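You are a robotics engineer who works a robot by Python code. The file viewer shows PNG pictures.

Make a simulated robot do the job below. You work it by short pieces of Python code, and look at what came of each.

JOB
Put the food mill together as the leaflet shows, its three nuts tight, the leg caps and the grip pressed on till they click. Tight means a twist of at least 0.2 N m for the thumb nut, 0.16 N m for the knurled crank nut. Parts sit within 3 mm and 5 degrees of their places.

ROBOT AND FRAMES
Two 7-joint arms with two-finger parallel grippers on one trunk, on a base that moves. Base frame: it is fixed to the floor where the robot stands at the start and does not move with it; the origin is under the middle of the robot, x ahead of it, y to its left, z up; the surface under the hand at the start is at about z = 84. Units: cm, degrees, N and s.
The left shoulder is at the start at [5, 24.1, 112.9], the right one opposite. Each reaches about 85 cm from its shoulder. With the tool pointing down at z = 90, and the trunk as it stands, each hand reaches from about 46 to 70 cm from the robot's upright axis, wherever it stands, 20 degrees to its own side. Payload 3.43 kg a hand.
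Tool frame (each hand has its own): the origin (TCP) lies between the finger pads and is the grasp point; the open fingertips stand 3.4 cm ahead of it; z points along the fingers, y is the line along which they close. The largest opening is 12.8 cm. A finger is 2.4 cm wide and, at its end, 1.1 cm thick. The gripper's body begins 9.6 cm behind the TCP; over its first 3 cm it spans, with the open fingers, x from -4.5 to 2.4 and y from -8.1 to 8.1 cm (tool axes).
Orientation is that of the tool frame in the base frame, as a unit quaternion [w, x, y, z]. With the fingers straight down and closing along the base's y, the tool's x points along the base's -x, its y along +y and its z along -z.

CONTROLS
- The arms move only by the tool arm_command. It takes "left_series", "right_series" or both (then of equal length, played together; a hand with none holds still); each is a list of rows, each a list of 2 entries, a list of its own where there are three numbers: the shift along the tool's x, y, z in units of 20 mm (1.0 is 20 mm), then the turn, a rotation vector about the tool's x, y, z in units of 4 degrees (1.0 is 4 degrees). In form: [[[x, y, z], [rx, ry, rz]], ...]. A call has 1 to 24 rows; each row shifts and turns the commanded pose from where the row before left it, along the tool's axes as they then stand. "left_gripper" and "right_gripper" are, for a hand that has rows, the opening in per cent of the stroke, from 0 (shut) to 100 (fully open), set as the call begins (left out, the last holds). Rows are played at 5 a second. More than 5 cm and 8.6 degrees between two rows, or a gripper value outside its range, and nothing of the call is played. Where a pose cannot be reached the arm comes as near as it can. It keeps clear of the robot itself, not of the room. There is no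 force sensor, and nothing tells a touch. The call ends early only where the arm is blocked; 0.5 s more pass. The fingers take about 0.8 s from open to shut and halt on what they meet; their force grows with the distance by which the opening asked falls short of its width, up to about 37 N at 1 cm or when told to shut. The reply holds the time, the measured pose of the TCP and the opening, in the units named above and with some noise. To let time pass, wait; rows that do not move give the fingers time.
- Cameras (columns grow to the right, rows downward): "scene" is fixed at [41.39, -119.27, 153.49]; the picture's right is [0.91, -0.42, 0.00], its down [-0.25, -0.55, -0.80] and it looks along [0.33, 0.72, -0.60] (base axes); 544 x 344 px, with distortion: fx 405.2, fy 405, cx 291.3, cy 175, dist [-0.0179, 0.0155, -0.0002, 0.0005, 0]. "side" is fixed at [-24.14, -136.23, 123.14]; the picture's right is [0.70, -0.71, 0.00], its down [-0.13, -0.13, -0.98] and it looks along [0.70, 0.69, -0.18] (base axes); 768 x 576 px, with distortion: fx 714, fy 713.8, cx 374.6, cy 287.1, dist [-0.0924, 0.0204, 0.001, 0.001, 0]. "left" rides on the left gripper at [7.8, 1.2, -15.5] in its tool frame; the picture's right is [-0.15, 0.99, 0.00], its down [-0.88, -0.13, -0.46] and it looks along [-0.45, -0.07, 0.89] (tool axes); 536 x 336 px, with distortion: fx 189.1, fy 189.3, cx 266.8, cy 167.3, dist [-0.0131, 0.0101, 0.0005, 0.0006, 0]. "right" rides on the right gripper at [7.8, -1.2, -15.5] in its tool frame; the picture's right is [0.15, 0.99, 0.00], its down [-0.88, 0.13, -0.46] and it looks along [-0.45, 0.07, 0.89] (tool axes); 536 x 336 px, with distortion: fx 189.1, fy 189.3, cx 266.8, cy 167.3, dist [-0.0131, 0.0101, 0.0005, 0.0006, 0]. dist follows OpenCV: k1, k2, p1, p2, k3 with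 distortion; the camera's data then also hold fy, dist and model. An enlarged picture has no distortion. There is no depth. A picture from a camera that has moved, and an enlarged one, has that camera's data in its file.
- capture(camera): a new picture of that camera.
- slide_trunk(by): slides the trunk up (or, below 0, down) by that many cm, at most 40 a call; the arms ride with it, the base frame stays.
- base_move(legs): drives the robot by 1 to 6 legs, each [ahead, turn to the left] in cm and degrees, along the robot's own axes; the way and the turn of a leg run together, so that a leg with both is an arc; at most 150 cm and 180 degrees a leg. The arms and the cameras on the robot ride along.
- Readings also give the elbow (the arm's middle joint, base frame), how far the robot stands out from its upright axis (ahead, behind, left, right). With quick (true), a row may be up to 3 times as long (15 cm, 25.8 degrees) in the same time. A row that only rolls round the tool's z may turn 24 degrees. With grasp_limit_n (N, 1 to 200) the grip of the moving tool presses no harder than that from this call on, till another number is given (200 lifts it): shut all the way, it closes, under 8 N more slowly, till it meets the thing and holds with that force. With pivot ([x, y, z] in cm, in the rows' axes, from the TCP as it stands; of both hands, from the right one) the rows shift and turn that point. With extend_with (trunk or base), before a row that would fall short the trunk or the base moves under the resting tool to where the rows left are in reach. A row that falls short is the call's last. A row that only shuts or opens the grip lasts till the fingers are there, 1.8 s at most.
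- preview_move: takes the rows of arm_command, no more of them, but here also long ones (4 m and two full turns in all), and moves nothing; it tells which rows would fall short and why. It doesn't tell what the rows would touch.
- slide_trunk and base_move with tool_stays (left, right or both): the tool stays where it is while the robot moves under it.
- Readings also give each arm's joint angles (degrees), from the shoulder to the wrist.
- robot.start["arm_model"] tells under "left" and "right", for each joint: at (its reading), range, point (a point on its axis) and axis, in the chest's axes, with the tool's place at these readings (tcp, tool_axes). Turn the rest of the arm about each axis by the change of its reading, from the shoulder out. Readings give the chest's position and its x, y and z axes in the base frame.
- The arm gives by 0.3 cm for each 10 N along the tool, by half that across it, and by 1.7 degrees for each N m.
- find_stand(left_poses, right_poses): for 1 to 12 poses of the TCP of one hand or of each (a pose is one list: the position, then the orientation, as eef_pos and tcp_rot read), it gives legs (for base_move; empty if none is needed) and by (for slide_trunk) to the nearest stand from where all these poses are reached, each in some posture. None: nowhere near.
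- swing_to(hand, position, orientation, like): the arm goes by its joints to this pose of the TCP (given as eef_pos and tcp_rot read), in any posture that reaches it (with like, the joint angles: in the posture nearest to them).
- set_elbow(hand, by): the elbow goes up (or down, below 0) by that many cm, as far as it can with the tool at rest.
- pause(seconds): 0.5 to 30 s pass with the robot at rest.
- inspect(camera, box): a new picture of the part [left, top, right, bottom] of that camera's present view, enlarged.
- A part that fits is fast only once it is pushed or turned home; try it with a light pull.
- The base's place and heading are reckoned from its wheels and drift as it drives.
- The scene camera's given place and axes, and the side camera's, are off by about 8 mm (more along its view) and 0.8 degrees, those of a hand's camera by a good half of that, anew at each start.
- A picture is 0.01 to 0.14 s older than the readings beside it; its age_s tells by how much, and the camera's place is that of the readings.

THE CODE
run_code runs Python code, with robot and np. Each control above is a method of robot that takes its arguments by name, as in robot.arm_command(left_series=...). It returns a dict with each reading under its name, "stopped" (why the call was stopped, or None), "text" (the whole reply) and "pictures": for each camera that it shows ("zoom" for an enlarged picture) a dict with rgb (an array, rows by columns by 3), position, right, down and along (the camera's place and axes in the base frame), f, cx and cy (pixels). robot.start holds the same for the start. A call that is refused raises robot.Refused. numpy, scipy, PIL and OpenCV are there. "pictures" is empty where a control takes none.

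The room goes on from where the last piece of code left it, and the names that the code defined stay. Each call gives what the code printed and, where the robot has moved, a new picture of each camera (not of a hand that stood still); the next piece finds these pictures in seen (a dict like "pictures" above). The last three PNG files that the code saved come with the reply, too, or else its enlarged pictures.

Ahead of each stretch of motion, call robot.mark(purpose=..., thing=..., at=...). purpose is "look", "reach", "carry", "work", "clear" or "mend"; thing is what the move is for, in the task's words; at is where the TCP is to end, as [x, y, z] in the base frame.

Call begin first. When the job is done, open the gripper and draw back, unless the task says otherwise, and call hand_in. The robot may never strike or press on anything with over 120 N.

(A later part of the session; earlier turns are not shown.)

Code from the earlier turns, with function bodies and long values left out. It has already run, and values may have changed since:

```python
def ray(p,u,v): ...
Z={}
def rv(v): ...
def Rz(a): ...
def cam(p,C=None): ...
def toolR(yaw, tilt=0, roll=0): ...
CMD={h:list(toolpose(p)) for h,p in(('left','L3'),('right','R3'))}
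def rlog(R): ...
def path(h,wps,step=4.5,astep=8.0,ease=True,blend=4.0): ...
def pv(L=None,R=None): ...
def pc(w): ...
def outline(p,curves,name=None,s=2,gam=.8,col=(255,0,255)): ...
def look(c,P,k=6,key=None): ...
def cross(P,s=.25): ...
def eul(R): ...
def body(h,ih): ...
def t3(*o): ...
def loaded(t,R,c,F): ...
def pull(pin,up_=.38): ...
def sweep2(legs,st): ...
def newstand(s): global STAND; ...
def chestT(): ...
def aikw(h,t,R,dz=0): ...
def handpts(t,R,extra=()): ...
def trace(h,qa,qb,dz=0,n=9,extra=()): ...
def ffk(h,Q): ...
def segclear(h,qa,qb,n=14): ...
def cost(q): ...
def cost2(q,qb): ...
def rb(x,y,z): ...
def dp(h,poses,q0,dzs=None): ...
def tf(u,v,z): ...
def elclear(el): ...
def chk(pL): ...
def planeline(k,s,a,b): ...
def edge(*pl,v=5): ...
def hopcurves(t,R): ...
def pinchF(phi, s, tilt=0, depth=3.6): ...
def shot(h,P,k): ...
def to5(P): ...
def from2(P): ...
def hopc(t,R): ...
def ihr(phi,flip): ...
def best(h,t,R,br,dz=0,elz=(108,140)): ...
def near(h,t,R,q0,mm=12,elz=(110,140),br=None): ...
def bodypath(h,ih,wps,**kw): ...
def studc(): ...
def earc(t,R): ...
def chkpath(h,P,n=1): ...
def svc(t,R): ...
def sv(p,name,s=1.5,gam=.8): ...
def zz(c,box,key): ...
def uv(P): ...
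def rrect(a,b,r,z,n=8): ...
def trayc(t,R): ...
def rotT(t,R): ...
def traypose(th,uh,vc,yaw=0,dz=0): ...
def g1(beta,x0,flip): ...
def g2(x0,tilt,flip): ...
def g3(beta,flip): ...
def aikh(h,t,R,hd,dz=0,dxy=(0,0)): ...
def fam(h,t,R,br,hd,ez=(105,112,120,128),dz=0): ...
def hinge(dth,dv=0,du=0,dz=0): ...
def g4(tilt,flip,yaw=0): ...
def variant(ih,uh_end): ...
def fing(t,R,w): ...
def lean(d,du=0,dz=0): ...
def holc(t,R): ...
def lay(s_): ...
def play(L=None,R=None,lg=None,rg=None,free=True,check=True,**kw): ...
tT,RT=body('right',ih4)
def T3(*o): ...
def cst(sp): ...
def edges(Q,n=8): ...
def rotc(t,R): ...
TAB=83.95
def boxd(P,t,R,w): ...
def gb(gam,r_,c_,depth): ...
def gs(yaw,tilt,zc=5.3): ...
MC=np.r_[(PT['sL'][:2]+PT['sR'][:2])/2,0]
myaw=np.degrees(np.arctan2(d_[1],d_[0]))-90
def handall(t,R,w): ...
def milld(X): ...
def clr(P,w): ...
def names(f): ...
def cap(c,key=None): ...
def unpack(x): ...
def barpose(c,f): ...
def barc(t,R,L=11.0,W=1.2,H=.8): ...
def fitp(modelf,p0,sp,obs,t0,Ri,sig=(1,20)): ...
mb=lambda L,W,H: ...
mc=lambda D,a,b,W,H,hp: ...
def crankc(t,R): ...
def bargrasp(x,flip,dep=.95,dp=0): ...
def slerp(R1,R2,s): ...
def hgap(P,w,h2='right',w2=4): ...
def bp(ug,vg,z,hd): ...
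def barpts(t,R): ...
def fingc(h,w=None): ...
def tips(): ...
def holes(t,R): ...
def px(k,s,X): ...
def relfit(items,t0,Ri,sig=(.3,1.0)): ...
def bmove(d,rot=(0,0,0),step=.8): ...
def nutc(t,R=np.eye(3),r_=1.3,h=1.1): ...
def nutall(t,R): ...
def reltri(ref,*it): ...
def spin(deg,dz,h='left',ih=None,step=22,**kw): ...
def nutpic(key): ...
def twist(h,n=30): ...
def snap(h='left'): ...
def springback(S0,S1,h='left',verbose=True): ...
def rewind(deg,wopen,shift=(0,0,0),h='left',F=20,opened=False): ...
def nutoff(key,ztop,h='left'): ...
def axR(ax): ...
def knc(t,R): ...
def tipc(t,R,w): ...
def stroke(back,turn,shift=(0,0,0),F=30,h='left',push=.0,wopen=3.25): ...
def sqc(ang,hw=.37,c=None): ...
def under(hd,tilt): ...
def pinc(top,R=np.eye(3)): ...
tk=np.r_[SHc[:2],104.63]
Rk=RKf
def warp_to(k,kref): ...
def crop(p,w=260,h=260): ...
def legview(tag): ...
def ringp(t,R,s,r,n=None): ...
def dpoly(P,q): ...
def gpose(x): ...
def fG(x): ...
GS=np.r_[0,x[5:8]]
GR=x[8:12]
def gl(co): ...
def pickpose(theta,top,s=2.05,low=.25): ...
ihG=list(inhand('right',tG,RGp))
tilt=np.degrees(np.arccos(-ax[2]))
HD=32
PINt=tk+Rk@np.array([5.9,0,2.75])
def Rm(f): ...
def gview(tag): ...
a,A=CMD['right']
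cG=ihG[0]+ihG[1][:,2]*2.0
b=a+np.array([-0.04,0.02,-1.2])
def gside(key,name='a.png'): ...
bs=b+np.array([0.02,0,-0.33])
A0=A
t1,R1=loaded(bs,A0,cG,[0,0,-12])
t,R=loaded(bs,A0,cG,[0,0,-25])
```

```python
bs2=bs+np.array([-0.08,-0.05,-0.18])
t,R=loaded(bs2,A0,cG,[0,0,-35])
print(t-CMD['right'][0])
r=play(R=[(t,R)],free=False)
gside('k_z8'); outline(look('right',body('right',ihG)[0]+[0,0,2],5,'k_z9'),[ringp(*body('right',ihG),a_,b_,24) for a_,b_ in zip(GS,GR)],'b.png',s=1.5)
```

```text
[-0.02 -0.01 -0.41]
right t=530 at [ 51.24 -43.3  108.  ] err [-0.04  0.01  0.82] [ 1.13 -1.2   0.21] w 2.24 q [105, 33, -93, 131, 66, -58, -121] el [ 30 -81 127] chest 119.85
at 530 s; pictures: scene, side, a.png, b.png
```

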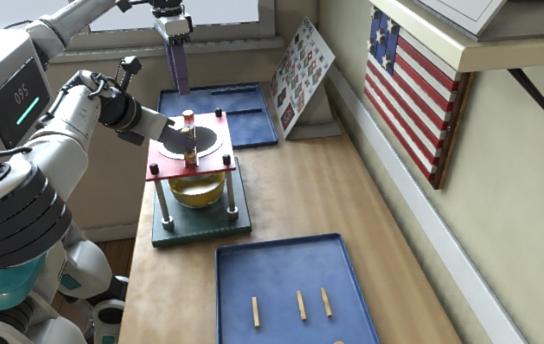

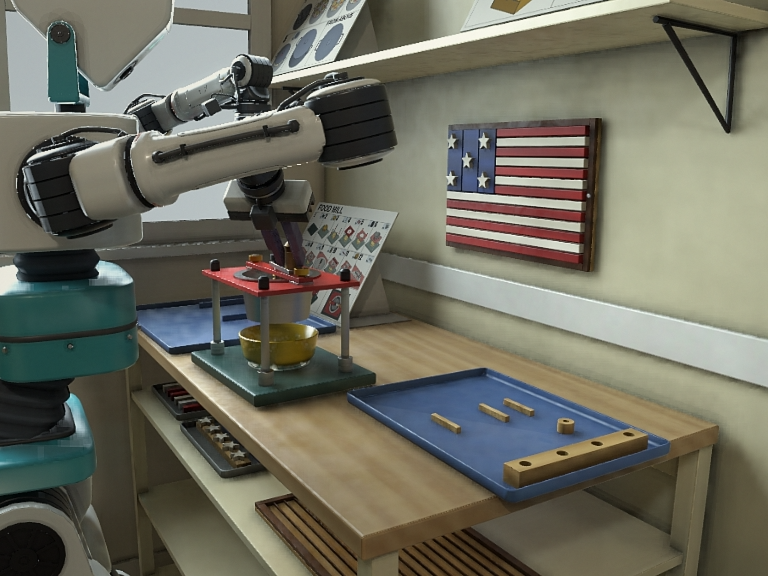

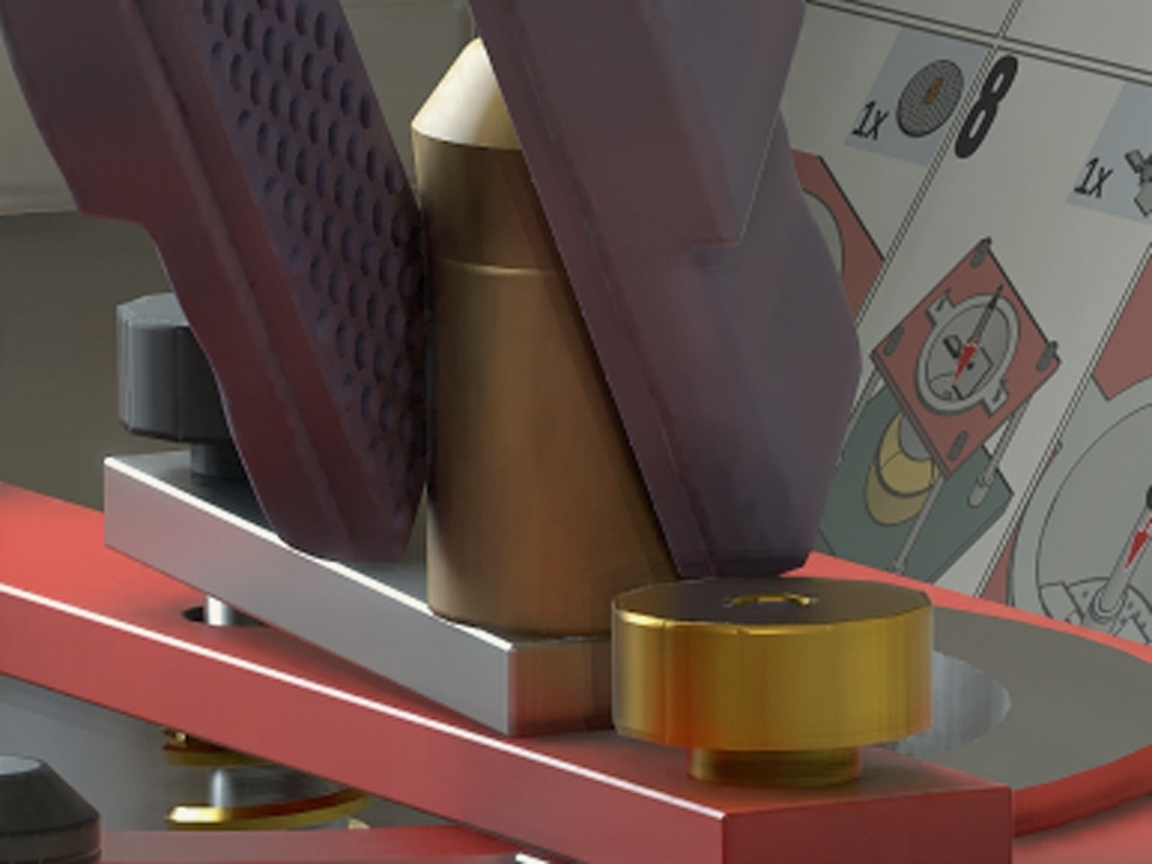

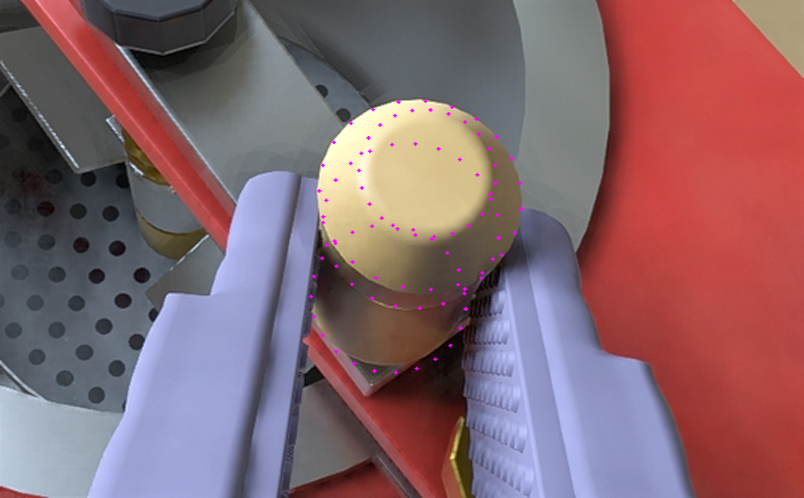

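```python
bn=bs+np.array([-0.04,-0.03,0])
t,R=loaded(bn+[0,0,.2],A0,cG,[0,0,8])
r=play(R=[(bn,A0),(t,R)],free=False)
gside('k_za'); outline(look('right',body('right',ihG)[0]+[0,0,2],5,'k_zb'),[ringp(*body('right',ihG),a_,b_,24) for a_,b_ in zip(GS,GR)],'b.png',s=1.5)
```

```text
right t=531 at [ 51.06 -43.31 108.49] err [ 0.01  0.15 -0.06] [-0.42  0.36 -0.24] w 2.22 q [106, 33, -93, 131, 67, -59, -120] el [ 30 -81 127] chest 119.82
at 531 s; pictures: scene, right, side, a.png, b.png
```

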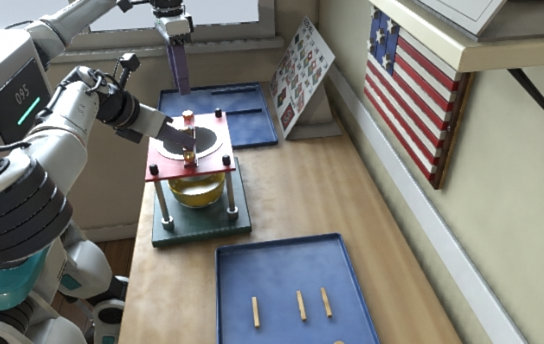

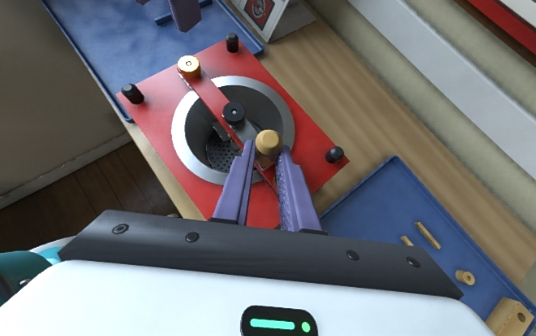

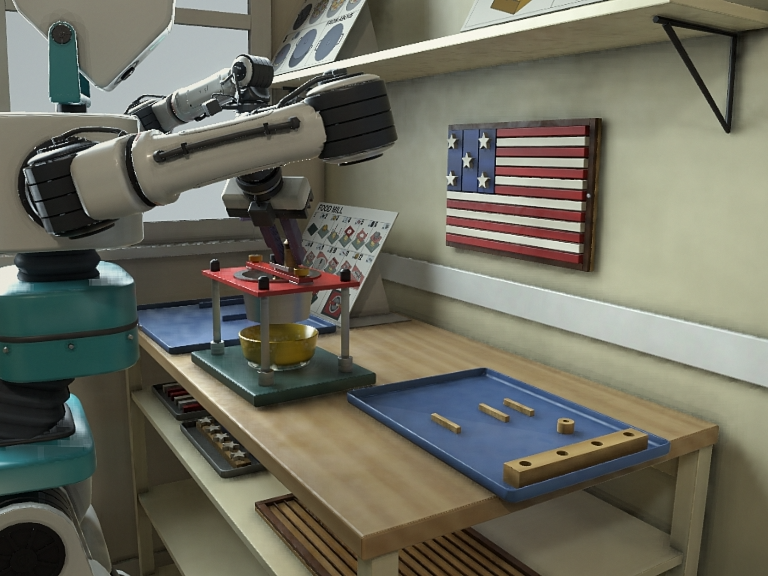

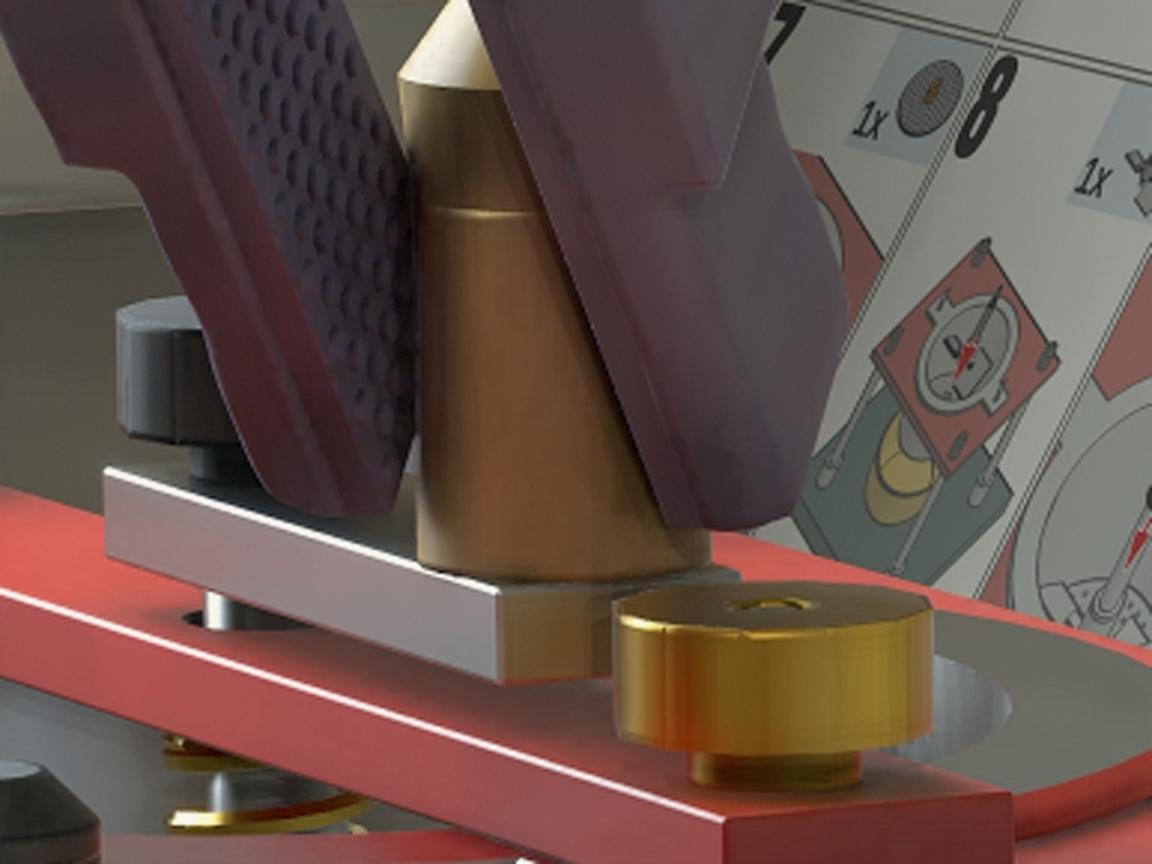

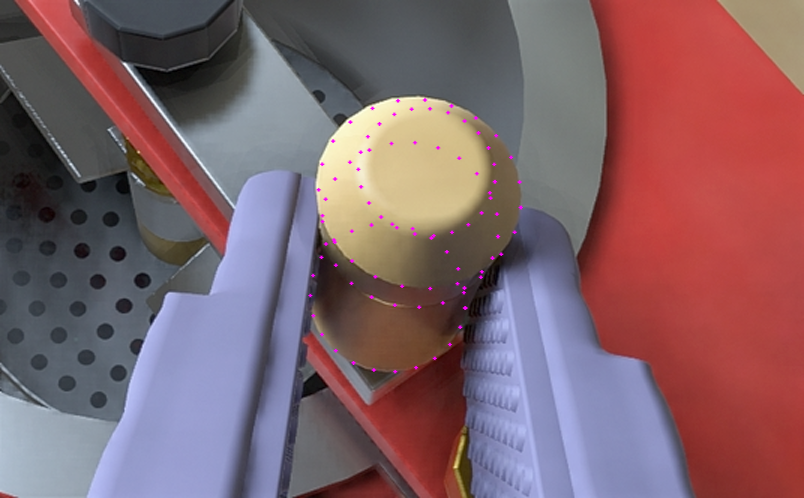

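```python
def zat(k,s,u,v,P):
    o,d=ray(cam(k),(u+.5)/s-.5,(v+.5)/s-.5); l=(P[:2]-o[:2])@d[:2]/(d[:2]@d[:2]); return (o+l*d)[2]
Pe=tk+Rk@np.array([7.05,-1.05,0]); Pb=tk+Rk@np.array([-1.15,-1.05,0])
for k,s_,e,b_ in [('k_x9',1,(557,466),(284,379)),('k_x15',1,(546,468),(288,376)),('k_z2s',1.5,(525,850),(216,729)),('k_z4',1.5,(505,630),(104,463)),('k_z6',1.5,(513,645),(110,457)),('k_z8',1.5,(511,648),(107,459)),('k_za',1.5,(499,593),(106,469))]:
    z1=zat(k,s_,*e,Pe); z0=zat(k,s_,*b_,Pb); print(k,round(z1,2),round(z0,2),'slope',round(np.degrees((z1-z0)/8.2),1))
```

```text
k_x9 104.6 104.62 slope -0.1
k_x15 104.58 104.66 slope -0.5
k_z2s 104.46 104.67 slope -1.5
k_z4 104.4 104.71 slope -2.2
k_z6 104.27 104.76 slope -3.4
k_z8 104.25 104.75 slope -3.5
k_za 104.7 104.66 slope 0.3
at 531 s; pictures: none, as the robot has not moved
```

```python
t,R=loaded(bn+[0,0,.36],A0,cG,[0,0,12])
print(t-CMD['right'][0])
r=play(R=[(t,R)],free=False)
gside('k_zc')
```

```text
[-0.03 -0.02  0.25]
right t=531 at [ 51.04 -43.35 108.72] err [ 0.02  0.13 -0.07] [-0.69  0.45 -0.17] w 2.22 q [106, 33, -92, 131, 68, -59, -121] el [ 30 -81 127] chest 119.83
at 531 s; pictures: scene, side, a.png
```

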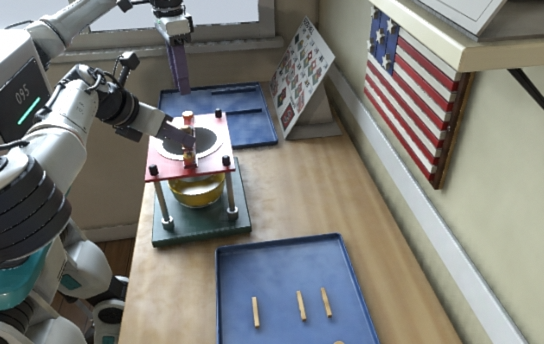

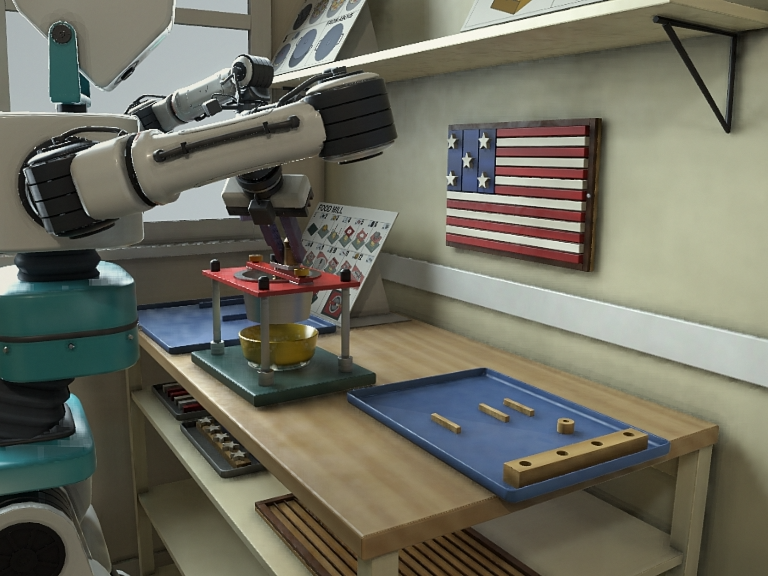

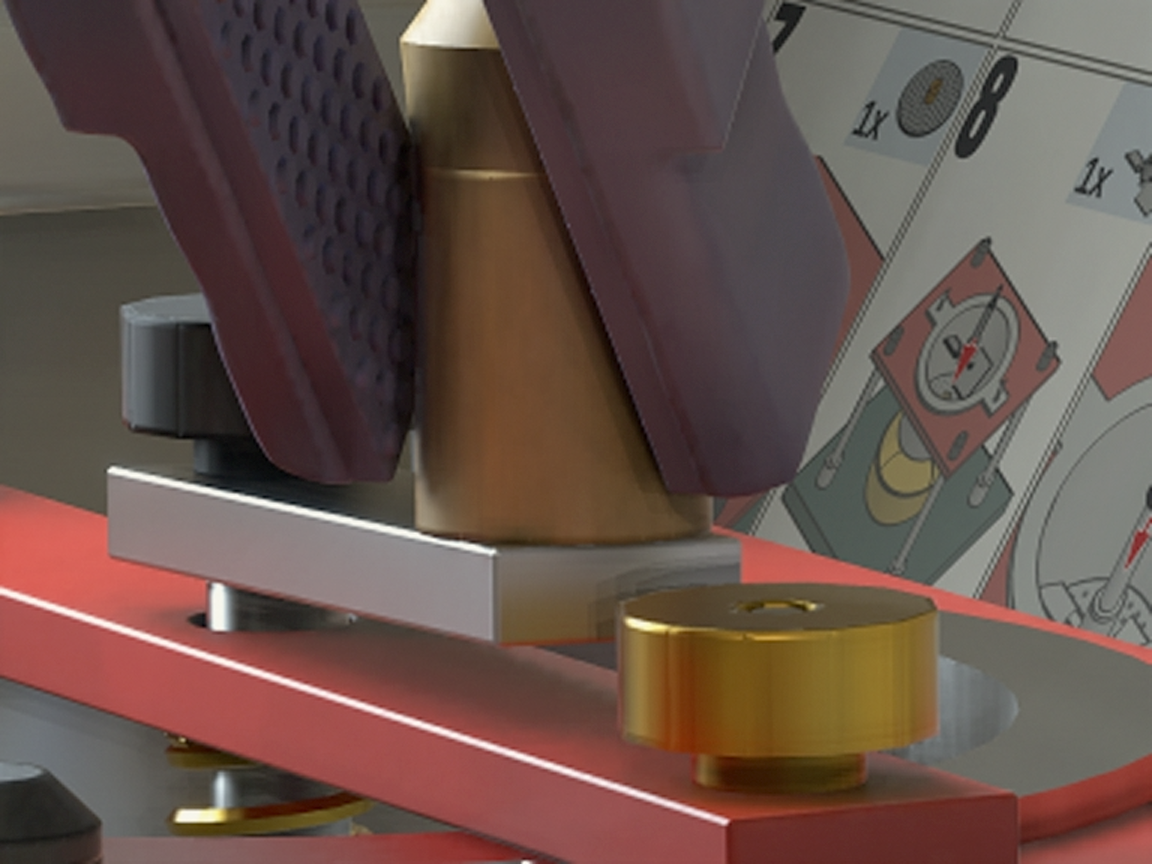

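```python
axT=np.cross(Rk[:,0],[0,0,1.]); piv=np.r_[tk[:2],104.3]
cw=bn+A0@cG                       # pinch point, neutral
cw2=piv+rv(axT*np.radians(4.6))@(cw-piv); A2=rv(axT*np.radians(3.0))@A0
t,R=loaded(cw2-A2@cG+[0,0,.2],A2,cG,[0,0,11])
print(cw2-cw,t+R@cG-(CMD['right'][0]+CMD['right'][1]@cG))
r=play(R=[(t,R)],free=False)
gside('k_zd')
legview('lg3'); import shutil; shutil.copy('a.png','b.png'); outline(Z['k_zd'],[],'a.png',s=1.5)
```

```text
[0.04 0.19 0.47] [0.05 0.2  0.29]
right t=532 at [ 51.13 -43.11 109.04] err [ 0.04  0.08 -0.13] [-0.06  0.05 -0.09] w 2.22 q [108, 31, -92, 130, 70, -62, -121] el [ 30 -80 129] chest 119.83
at 532 s; pictures: scene, right, side, b.png, a.png
```

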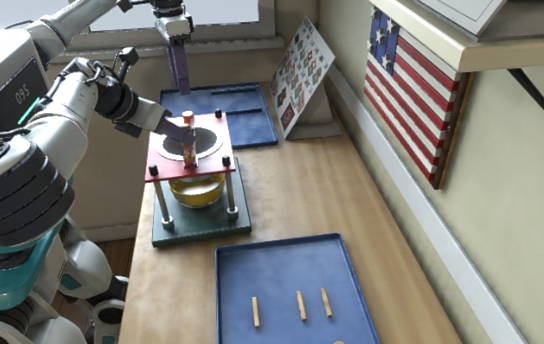

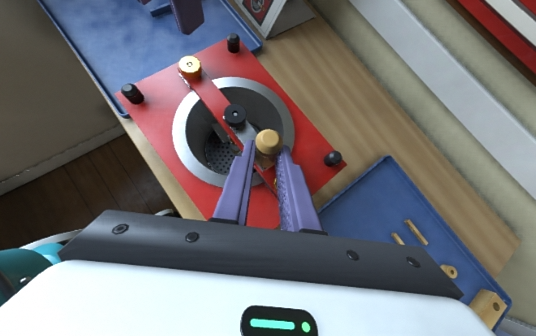

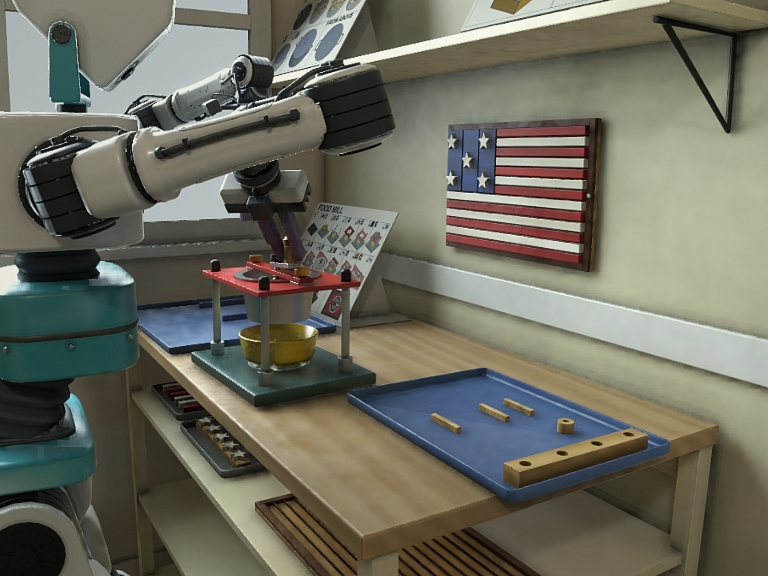

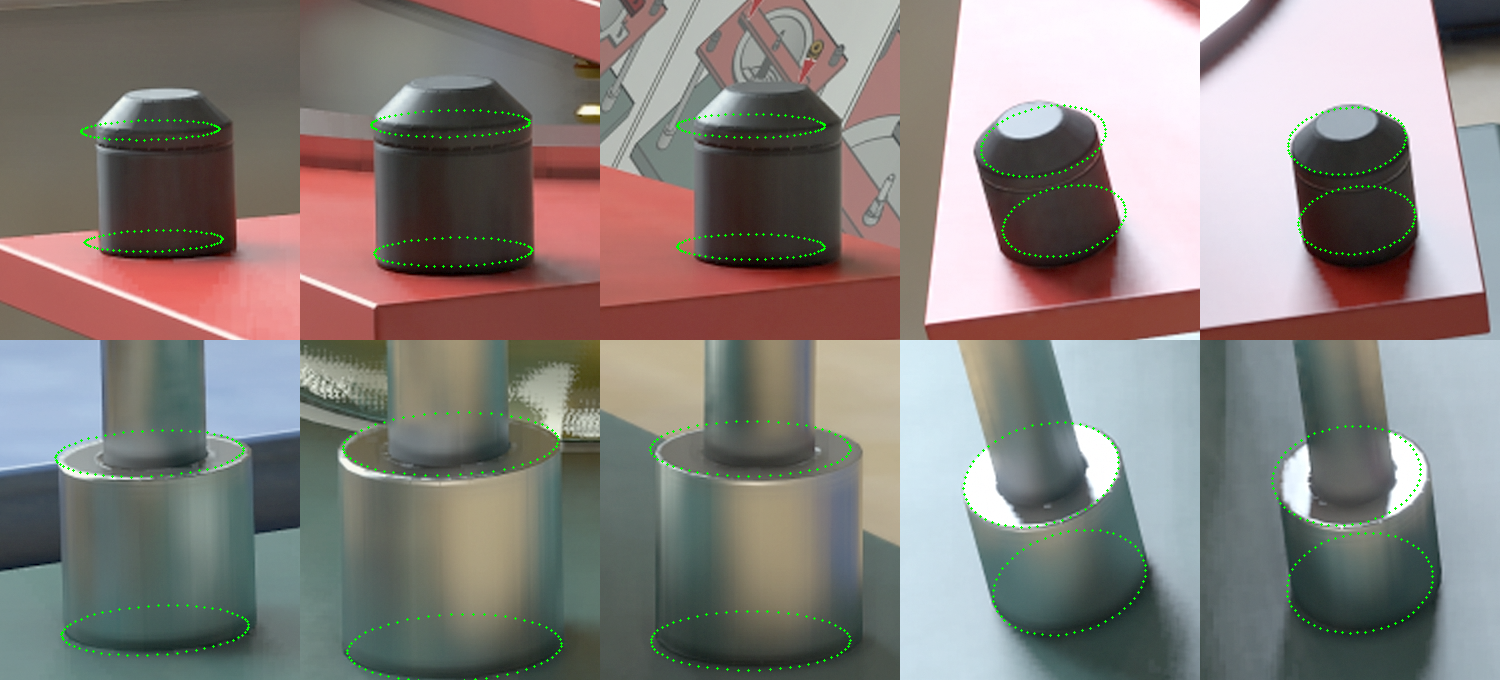

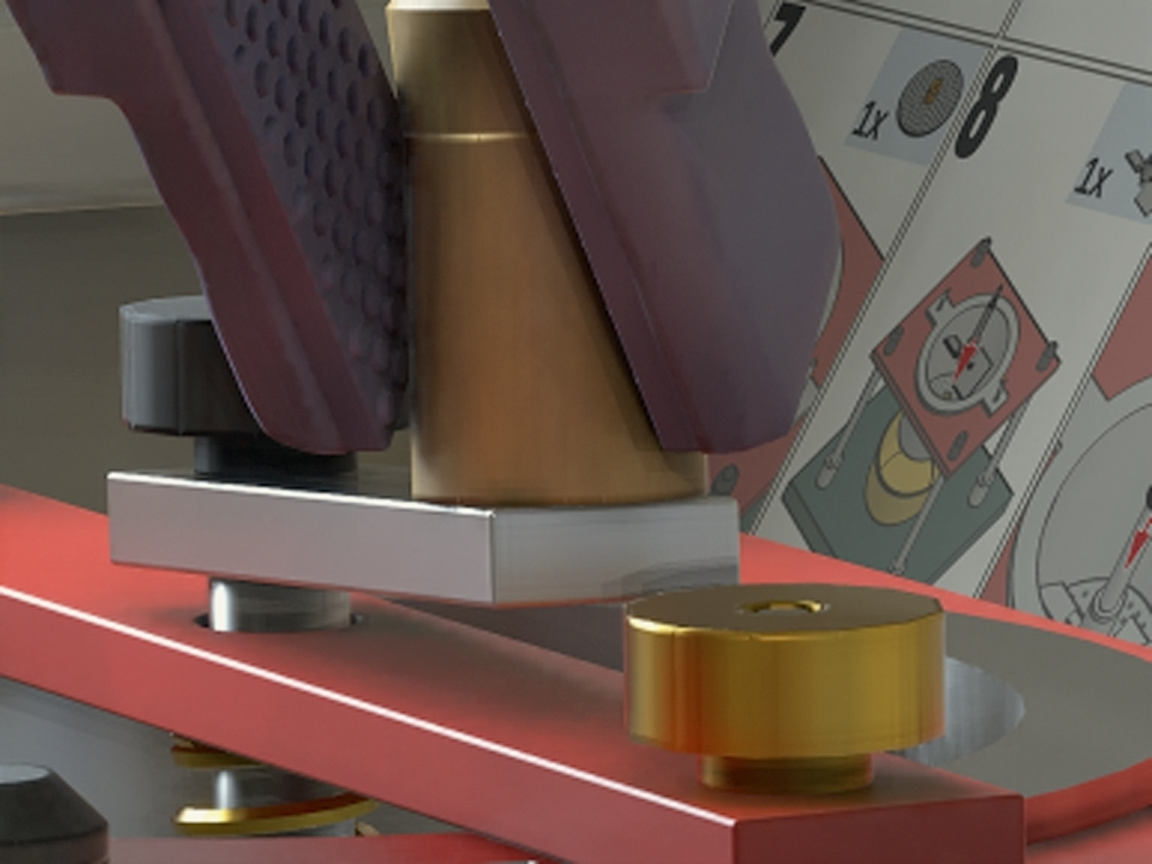

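```python
bn2=bn+np.array([0.02,0.15,0.1])
a,A=CMD['right']
r=play(R=[((a+bn2)/2,slerp(A,A0,.5)),(bn2,A0)],free=False)
gside('k_ze'); legview('lg4'); shutil.copy('a.png','b.png'); outline(Z['k_ze'],[],'a.png',s=1.5)
```

```text
right t=532 at [ 51.01 -43.24 108.4 ] err [-0.1   0.04  0.13] [ 0.17 -0.37 -0.07] w 2.22 q [106, 33, -93, 131, 66, -59, -120] el [ 30 -81 127] chest 119.85
at 533 s; pictures: scene, right, side, b.png, a.png
```

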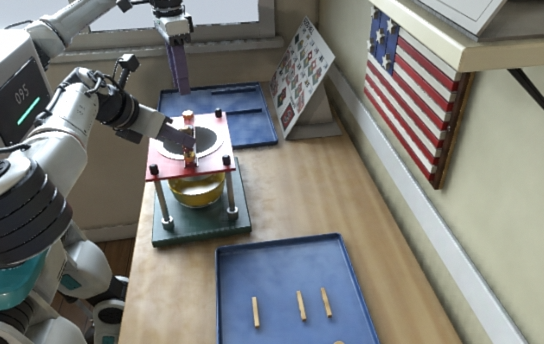

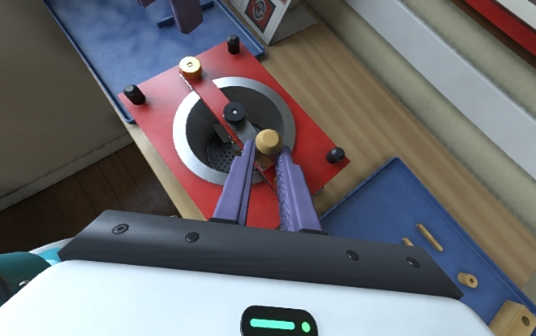

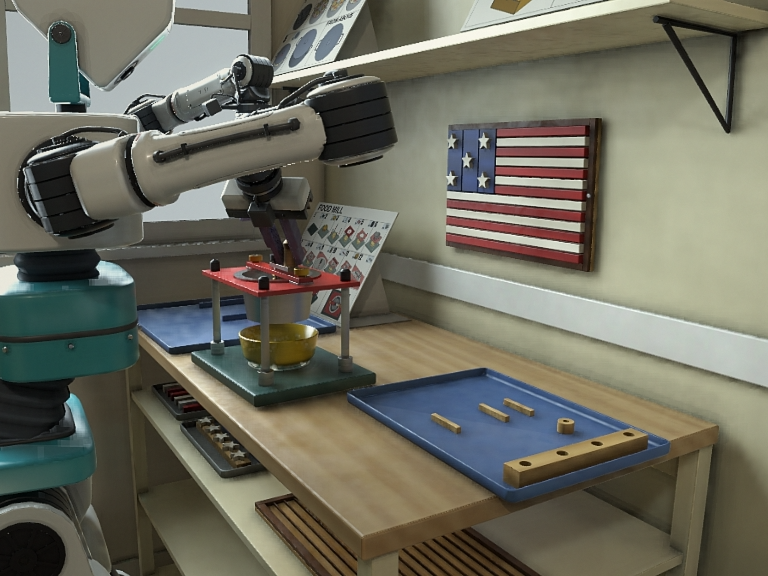

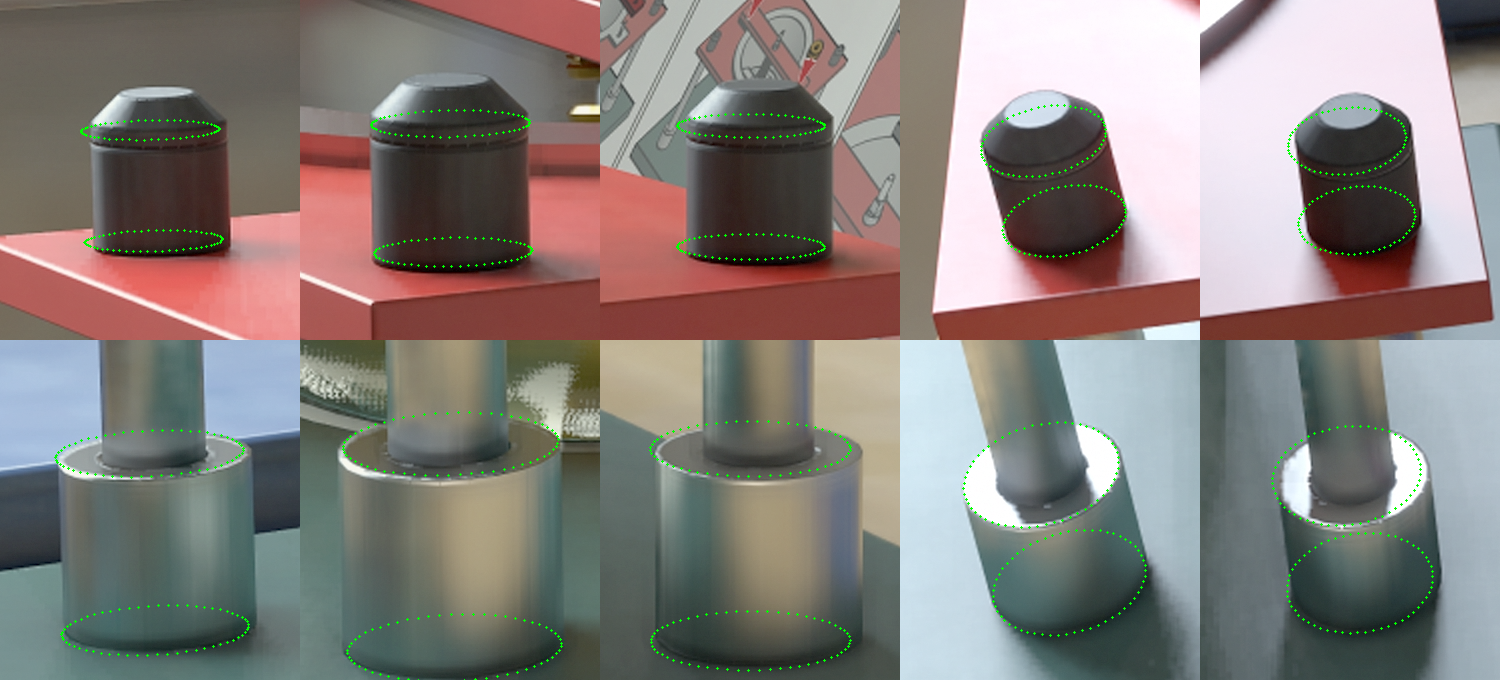

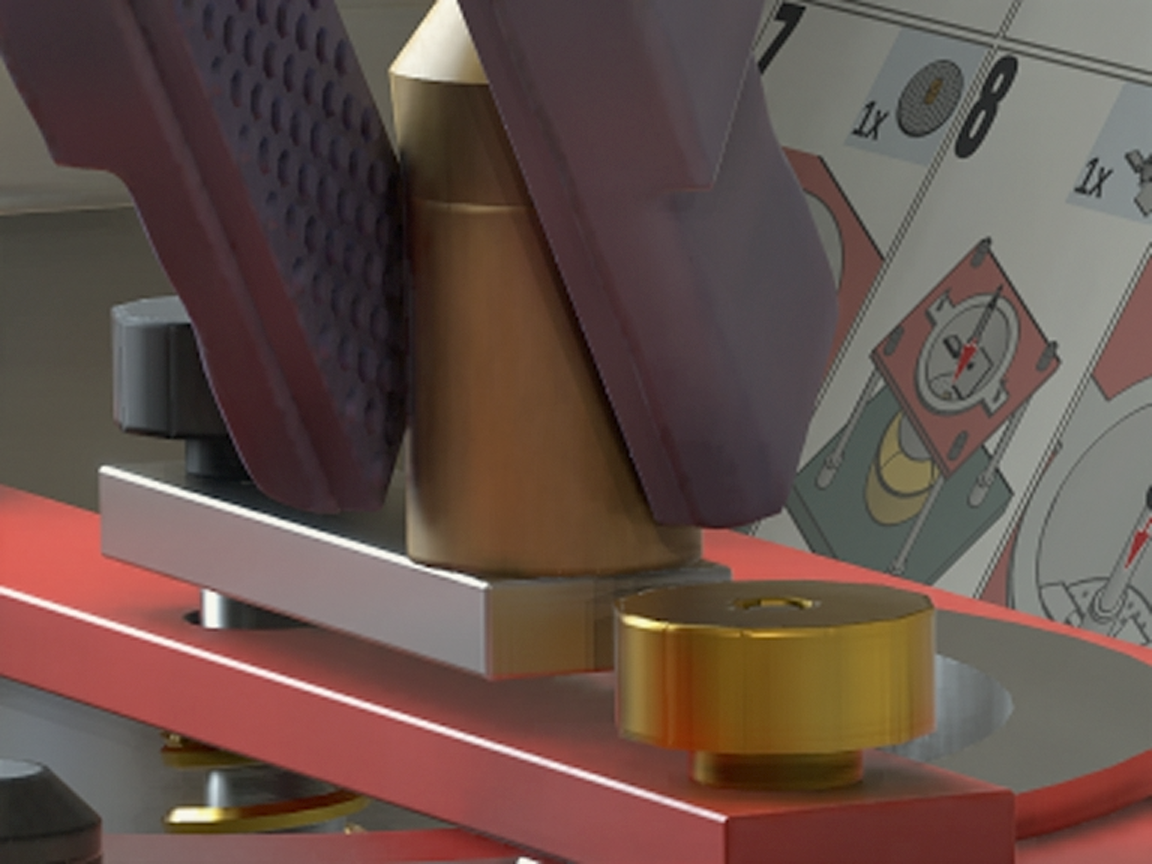

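```python
print(tT,uv(tT),eul(RT),uv(MC))
bc=np.array([[x,y,0] for x in(-11.5,11.5) for y in(-14.6,14.6)])@Rz(myaw).T+MC; print(uv(bc))
rimP=tT+RT@np.array([-14.25,-6,1.85]); print(rimP,uv(rimP))
for yw in(258,78):
    for P in(rimP,rimP+tf(13.2,12.1,0)-tf(0,0,0)):
        print(yw,best('right',np.r_[P[:2],88.1],toolR(yw),-1,elz=(100,140)))
outline(look('scene',rimP+[6,5,0],2.4,'k_t10'),trayc(tT,RT)+[cross(rimP,.3)],'a.png',s=2)
outline(look('side',rimP,6,'k_t11'),trayc(tT,RT)+[cross(rimP,.3)],'b.png',s=1.5)
outline(look('scene',rimP,10,'k_t12'),trayc(tT,RT)+[cross(rimP,.3)],'c.png',s=1.5)
```

```text
[ 61.6  -78.98  83.96] [[ 78.87 -61.73  83.96]] [-15.64  -0.08  -0.09] [[ 61.52 -22.1    0.  ]]
[[ 50.57 -37.12   0.  ]
 [ 49.49  -7.94   0.  ]
 [ 73.55 -36.27   0.  ]
 [ 72.48  -7.09   0.  ]]
[ 46.26 -80.91  85.8 ] [[ 64.46 -67.32  85.8 ]]
258 (40, [92, 60, -107, 97, 89, -74, 121], array([ 18., -89., 120.]))
258 (39, [89, 26, -105, 60, 97, -76, 118], array([ 33., -79., 119.]))
78 (40, [92, 60, -107, 97, 89, -74, -59], array([ 18., -89., 120.]))
78 (39, [89, 26, -105, 60, 97, -76, -62], array([ 33., -79., 119.]))
at 533 s; pictures: a.png, b.png, c.png
```

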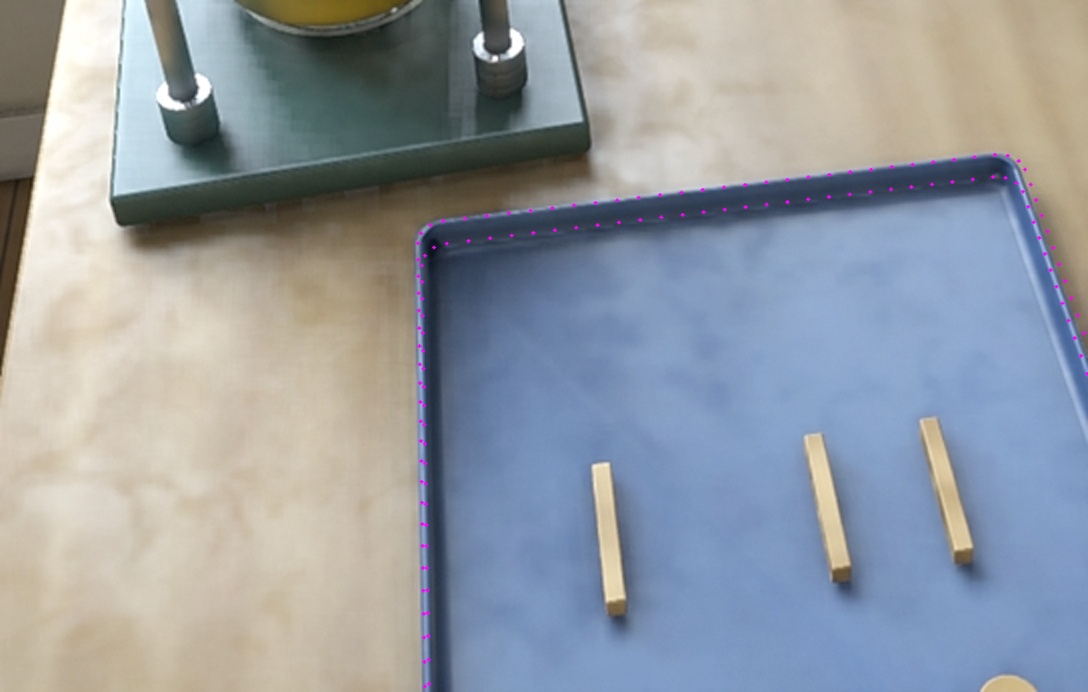

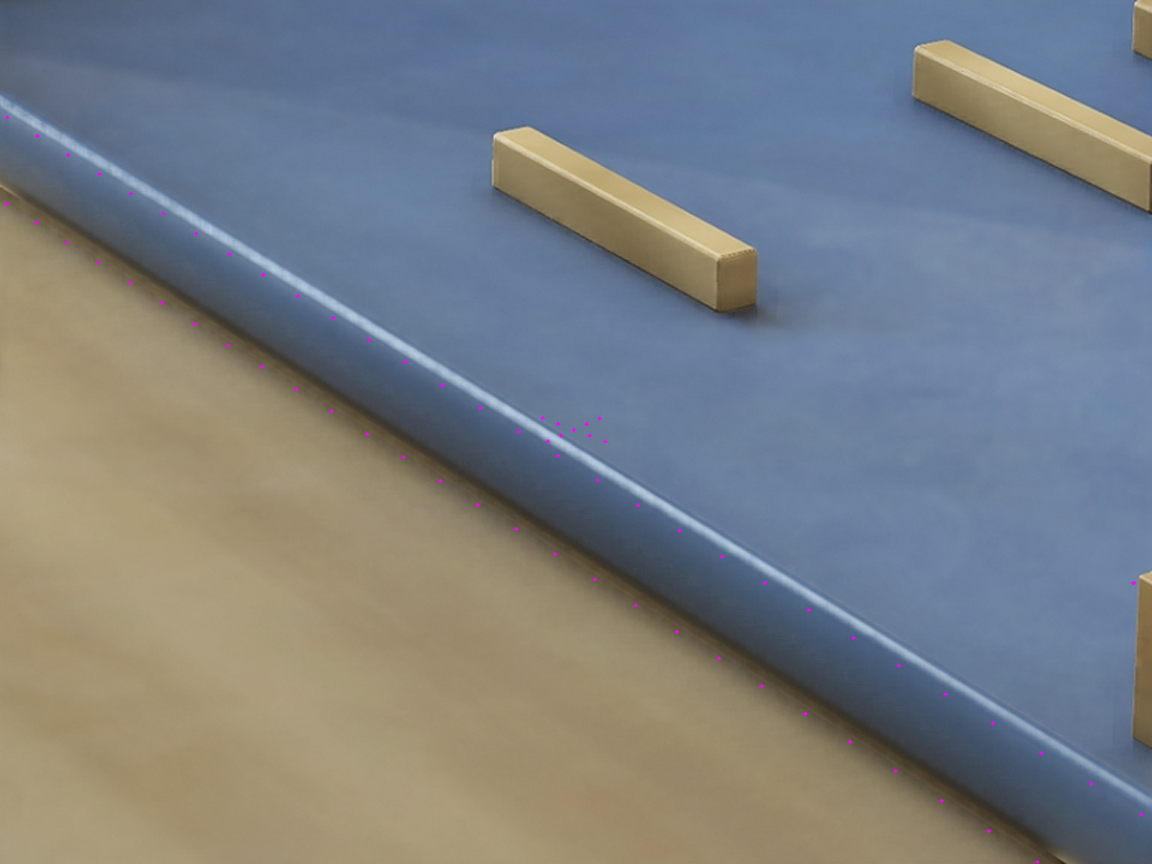

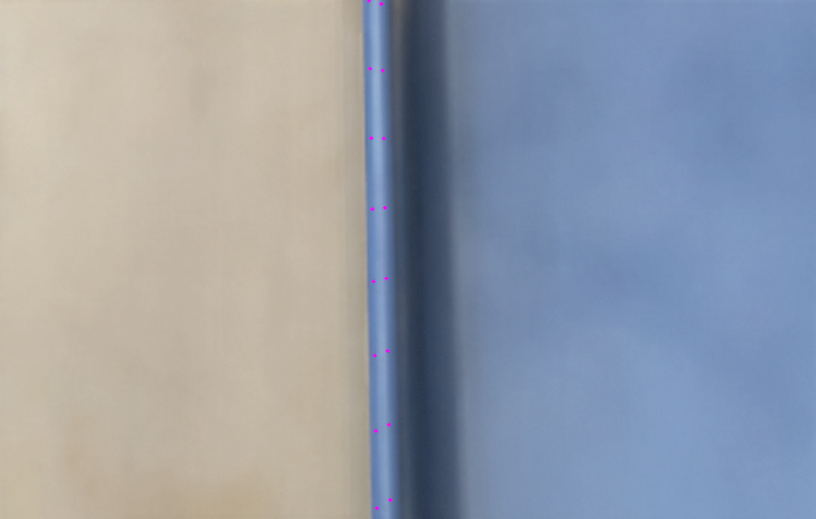

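```python
rimP=tT+RT@np.array([-14.55,-6,0]); ty=eul(RT)[0]
Rt_=toolR(ty+90); tt_=np.r_[rimP[:2],TAB+.9+3.4]
aR,AR=CMD['right']; aL,AL=CMD['left']
def Rn(f): return toolR(HD+180+(ty+90-HD-180)*f,0) if f>=1 else Rz((ty+90-HD-180)*f)@under(HD,tilt*(1-f))
PR=[(aR,AR)]*2+path('right',[(aR-AR[:,2]*7+[0,0,.8],AR,2.2),(np.array([45.5,-62,113.]),Rn(.4)),(tt_+[0,1,13],Rn(.9)),(tt_+[0,0,2.2],Rn(1),3.)],blend=5,astep=8.4)
PL=path('left',[(np.array([49.,-16.,120.]),AL,2.5)])
clr(PR,4.2); chkpath('right',PR,3); pv(L=PL,R=PR); print(len(PL),len(PR)); print(np.degrees(np.linalg.norm(rlog(Rn(.9999).T@Rt_))))
gp=np.array([np.r_[PINt[:2],z] for z in np.arange(104.6,109.4,.4)])
print([np.linalg.norm(handall(t,R,4.2)[:,None]-gp[None],axis=2).min().round(1) for t,R in PR])
```

```text
mill gap [1.3, 1.3, 1.2, 2.8, 5.9, 6.3, 6.4, 7.1, 8.5, 10.2, 11.6, 13.2, 14.8, 16.4, 17.5, 18.5, 19.7, 21.3, 23.3, 25.2, 26.6, 27.3, 27.7, 27.7] low 87.1
[ 51.1 -43.3 108.3] low 105.0 ([107, 33, -94, 131, 67, -58, -120], array([ 30., -81., 128.]))
[ 49.3 -44.4 110.9] low 107.6 ([113, 37, -94, 134, 74, -57, -121], array([ 28., -82., 130.]))
[ 46.5 -51.3 113.7] low 110.1 ([125, 43, -94, 137, 88, -67, -111], array([ 22., -84., 133.]))
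[ 45.9 -58.2 113.2] low 109.5 ([127, 45, -96, 133, 93, -81, -98], array([ 21., -84., 134.]))
[ 45.6 -64.9 111. ] low 107.1 ([127, 48, -102, 127, 95, -88, -86], array([ 20., -85., 133.]))
[ 45.7 -71.2 107. ] low 102.9 ([126, 53, -113, 119, 96, -86, -76], array([ 19., -86., 131.]))
[ 45.9 -77.3 102.7] low 99.0 ([118, 57, -114, 108, 97, -87, -67], array([ 18., -88., 128.]))
[ 46.  -80.4  94.7] low 91.3 ([109, 59, -118, 101, 96, -78, -59], array([ 18., -88., 125.]))
[ 46.  -80.8  90.5] low 87.1 ([103, 59, -118, 98, 94, -73, -55], array([ 18., -88., 123.]))
24 rows: every row is in reach
7 24
0.0144449074602821
[2.0, 2.0, 2.0, 2.4, 4.6, 6.1, 7.2, 9.0, 11.3, 13.8, 16.3, 17.9, 17.8, 18.1, 19.1, 20.7, 22.9, 25.6, 28.7, 31.6, 33.1, 33.5, 34.1, 34.4]
at 533 s; pictures: scene, side
```

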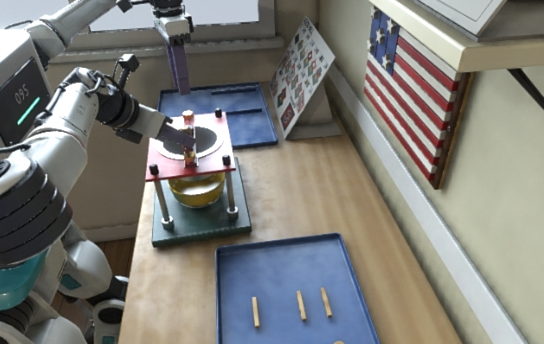

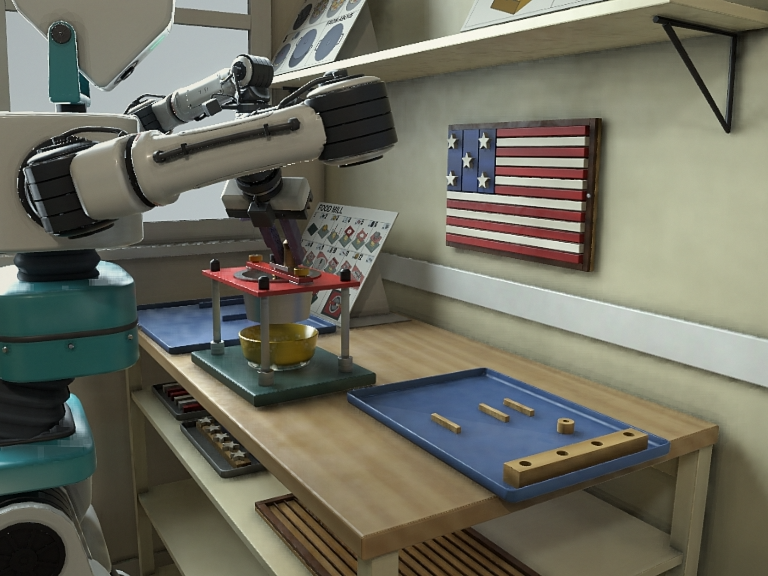

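```python
robot.mark(purpose='clear',thing='wooden grip',at=[float(x) for x in PR[5][0]])
r=play(R=PR[:2],rg=pc(3.7),free=False,grasp_limit_n=200) if False else None
robot.mark(purpose='mend',thing='right tray, left out of place by the earlier mishap',at=[float(x) for x in tt_])
r=play(R=PR,rg=pc(3.7),grasp_limit_n=200)
legview('lg5'); shutil.copy('a.png','b.png')
outline(look('left',np.r_[tk[:2],105]+Rk[:,0]*2.5,4,'k_zf'),[],'a.png',s=2)
outline(look('right',np.r_[rimP[:2],TAB+1.7],3,'k_zg'),[np.array([tT+RT@np.array([-14.55,y,1.7]) for y in np.arange(-14,6,.5)])]+fingc('right'),'c.png',s=1.5)
```

```text
right t=538 at [ 45.89 -80.79  90.57] err [-0.08  0.05  0.12] [ 0.04  0.09 -0.13] w 3.72 q [98, 61, -110, 98, 92, -76, -55] el [ 18 -89 122] chest 119.82
at 538 s; pictures: scene, right, side, b.png, a.png, c.png
```

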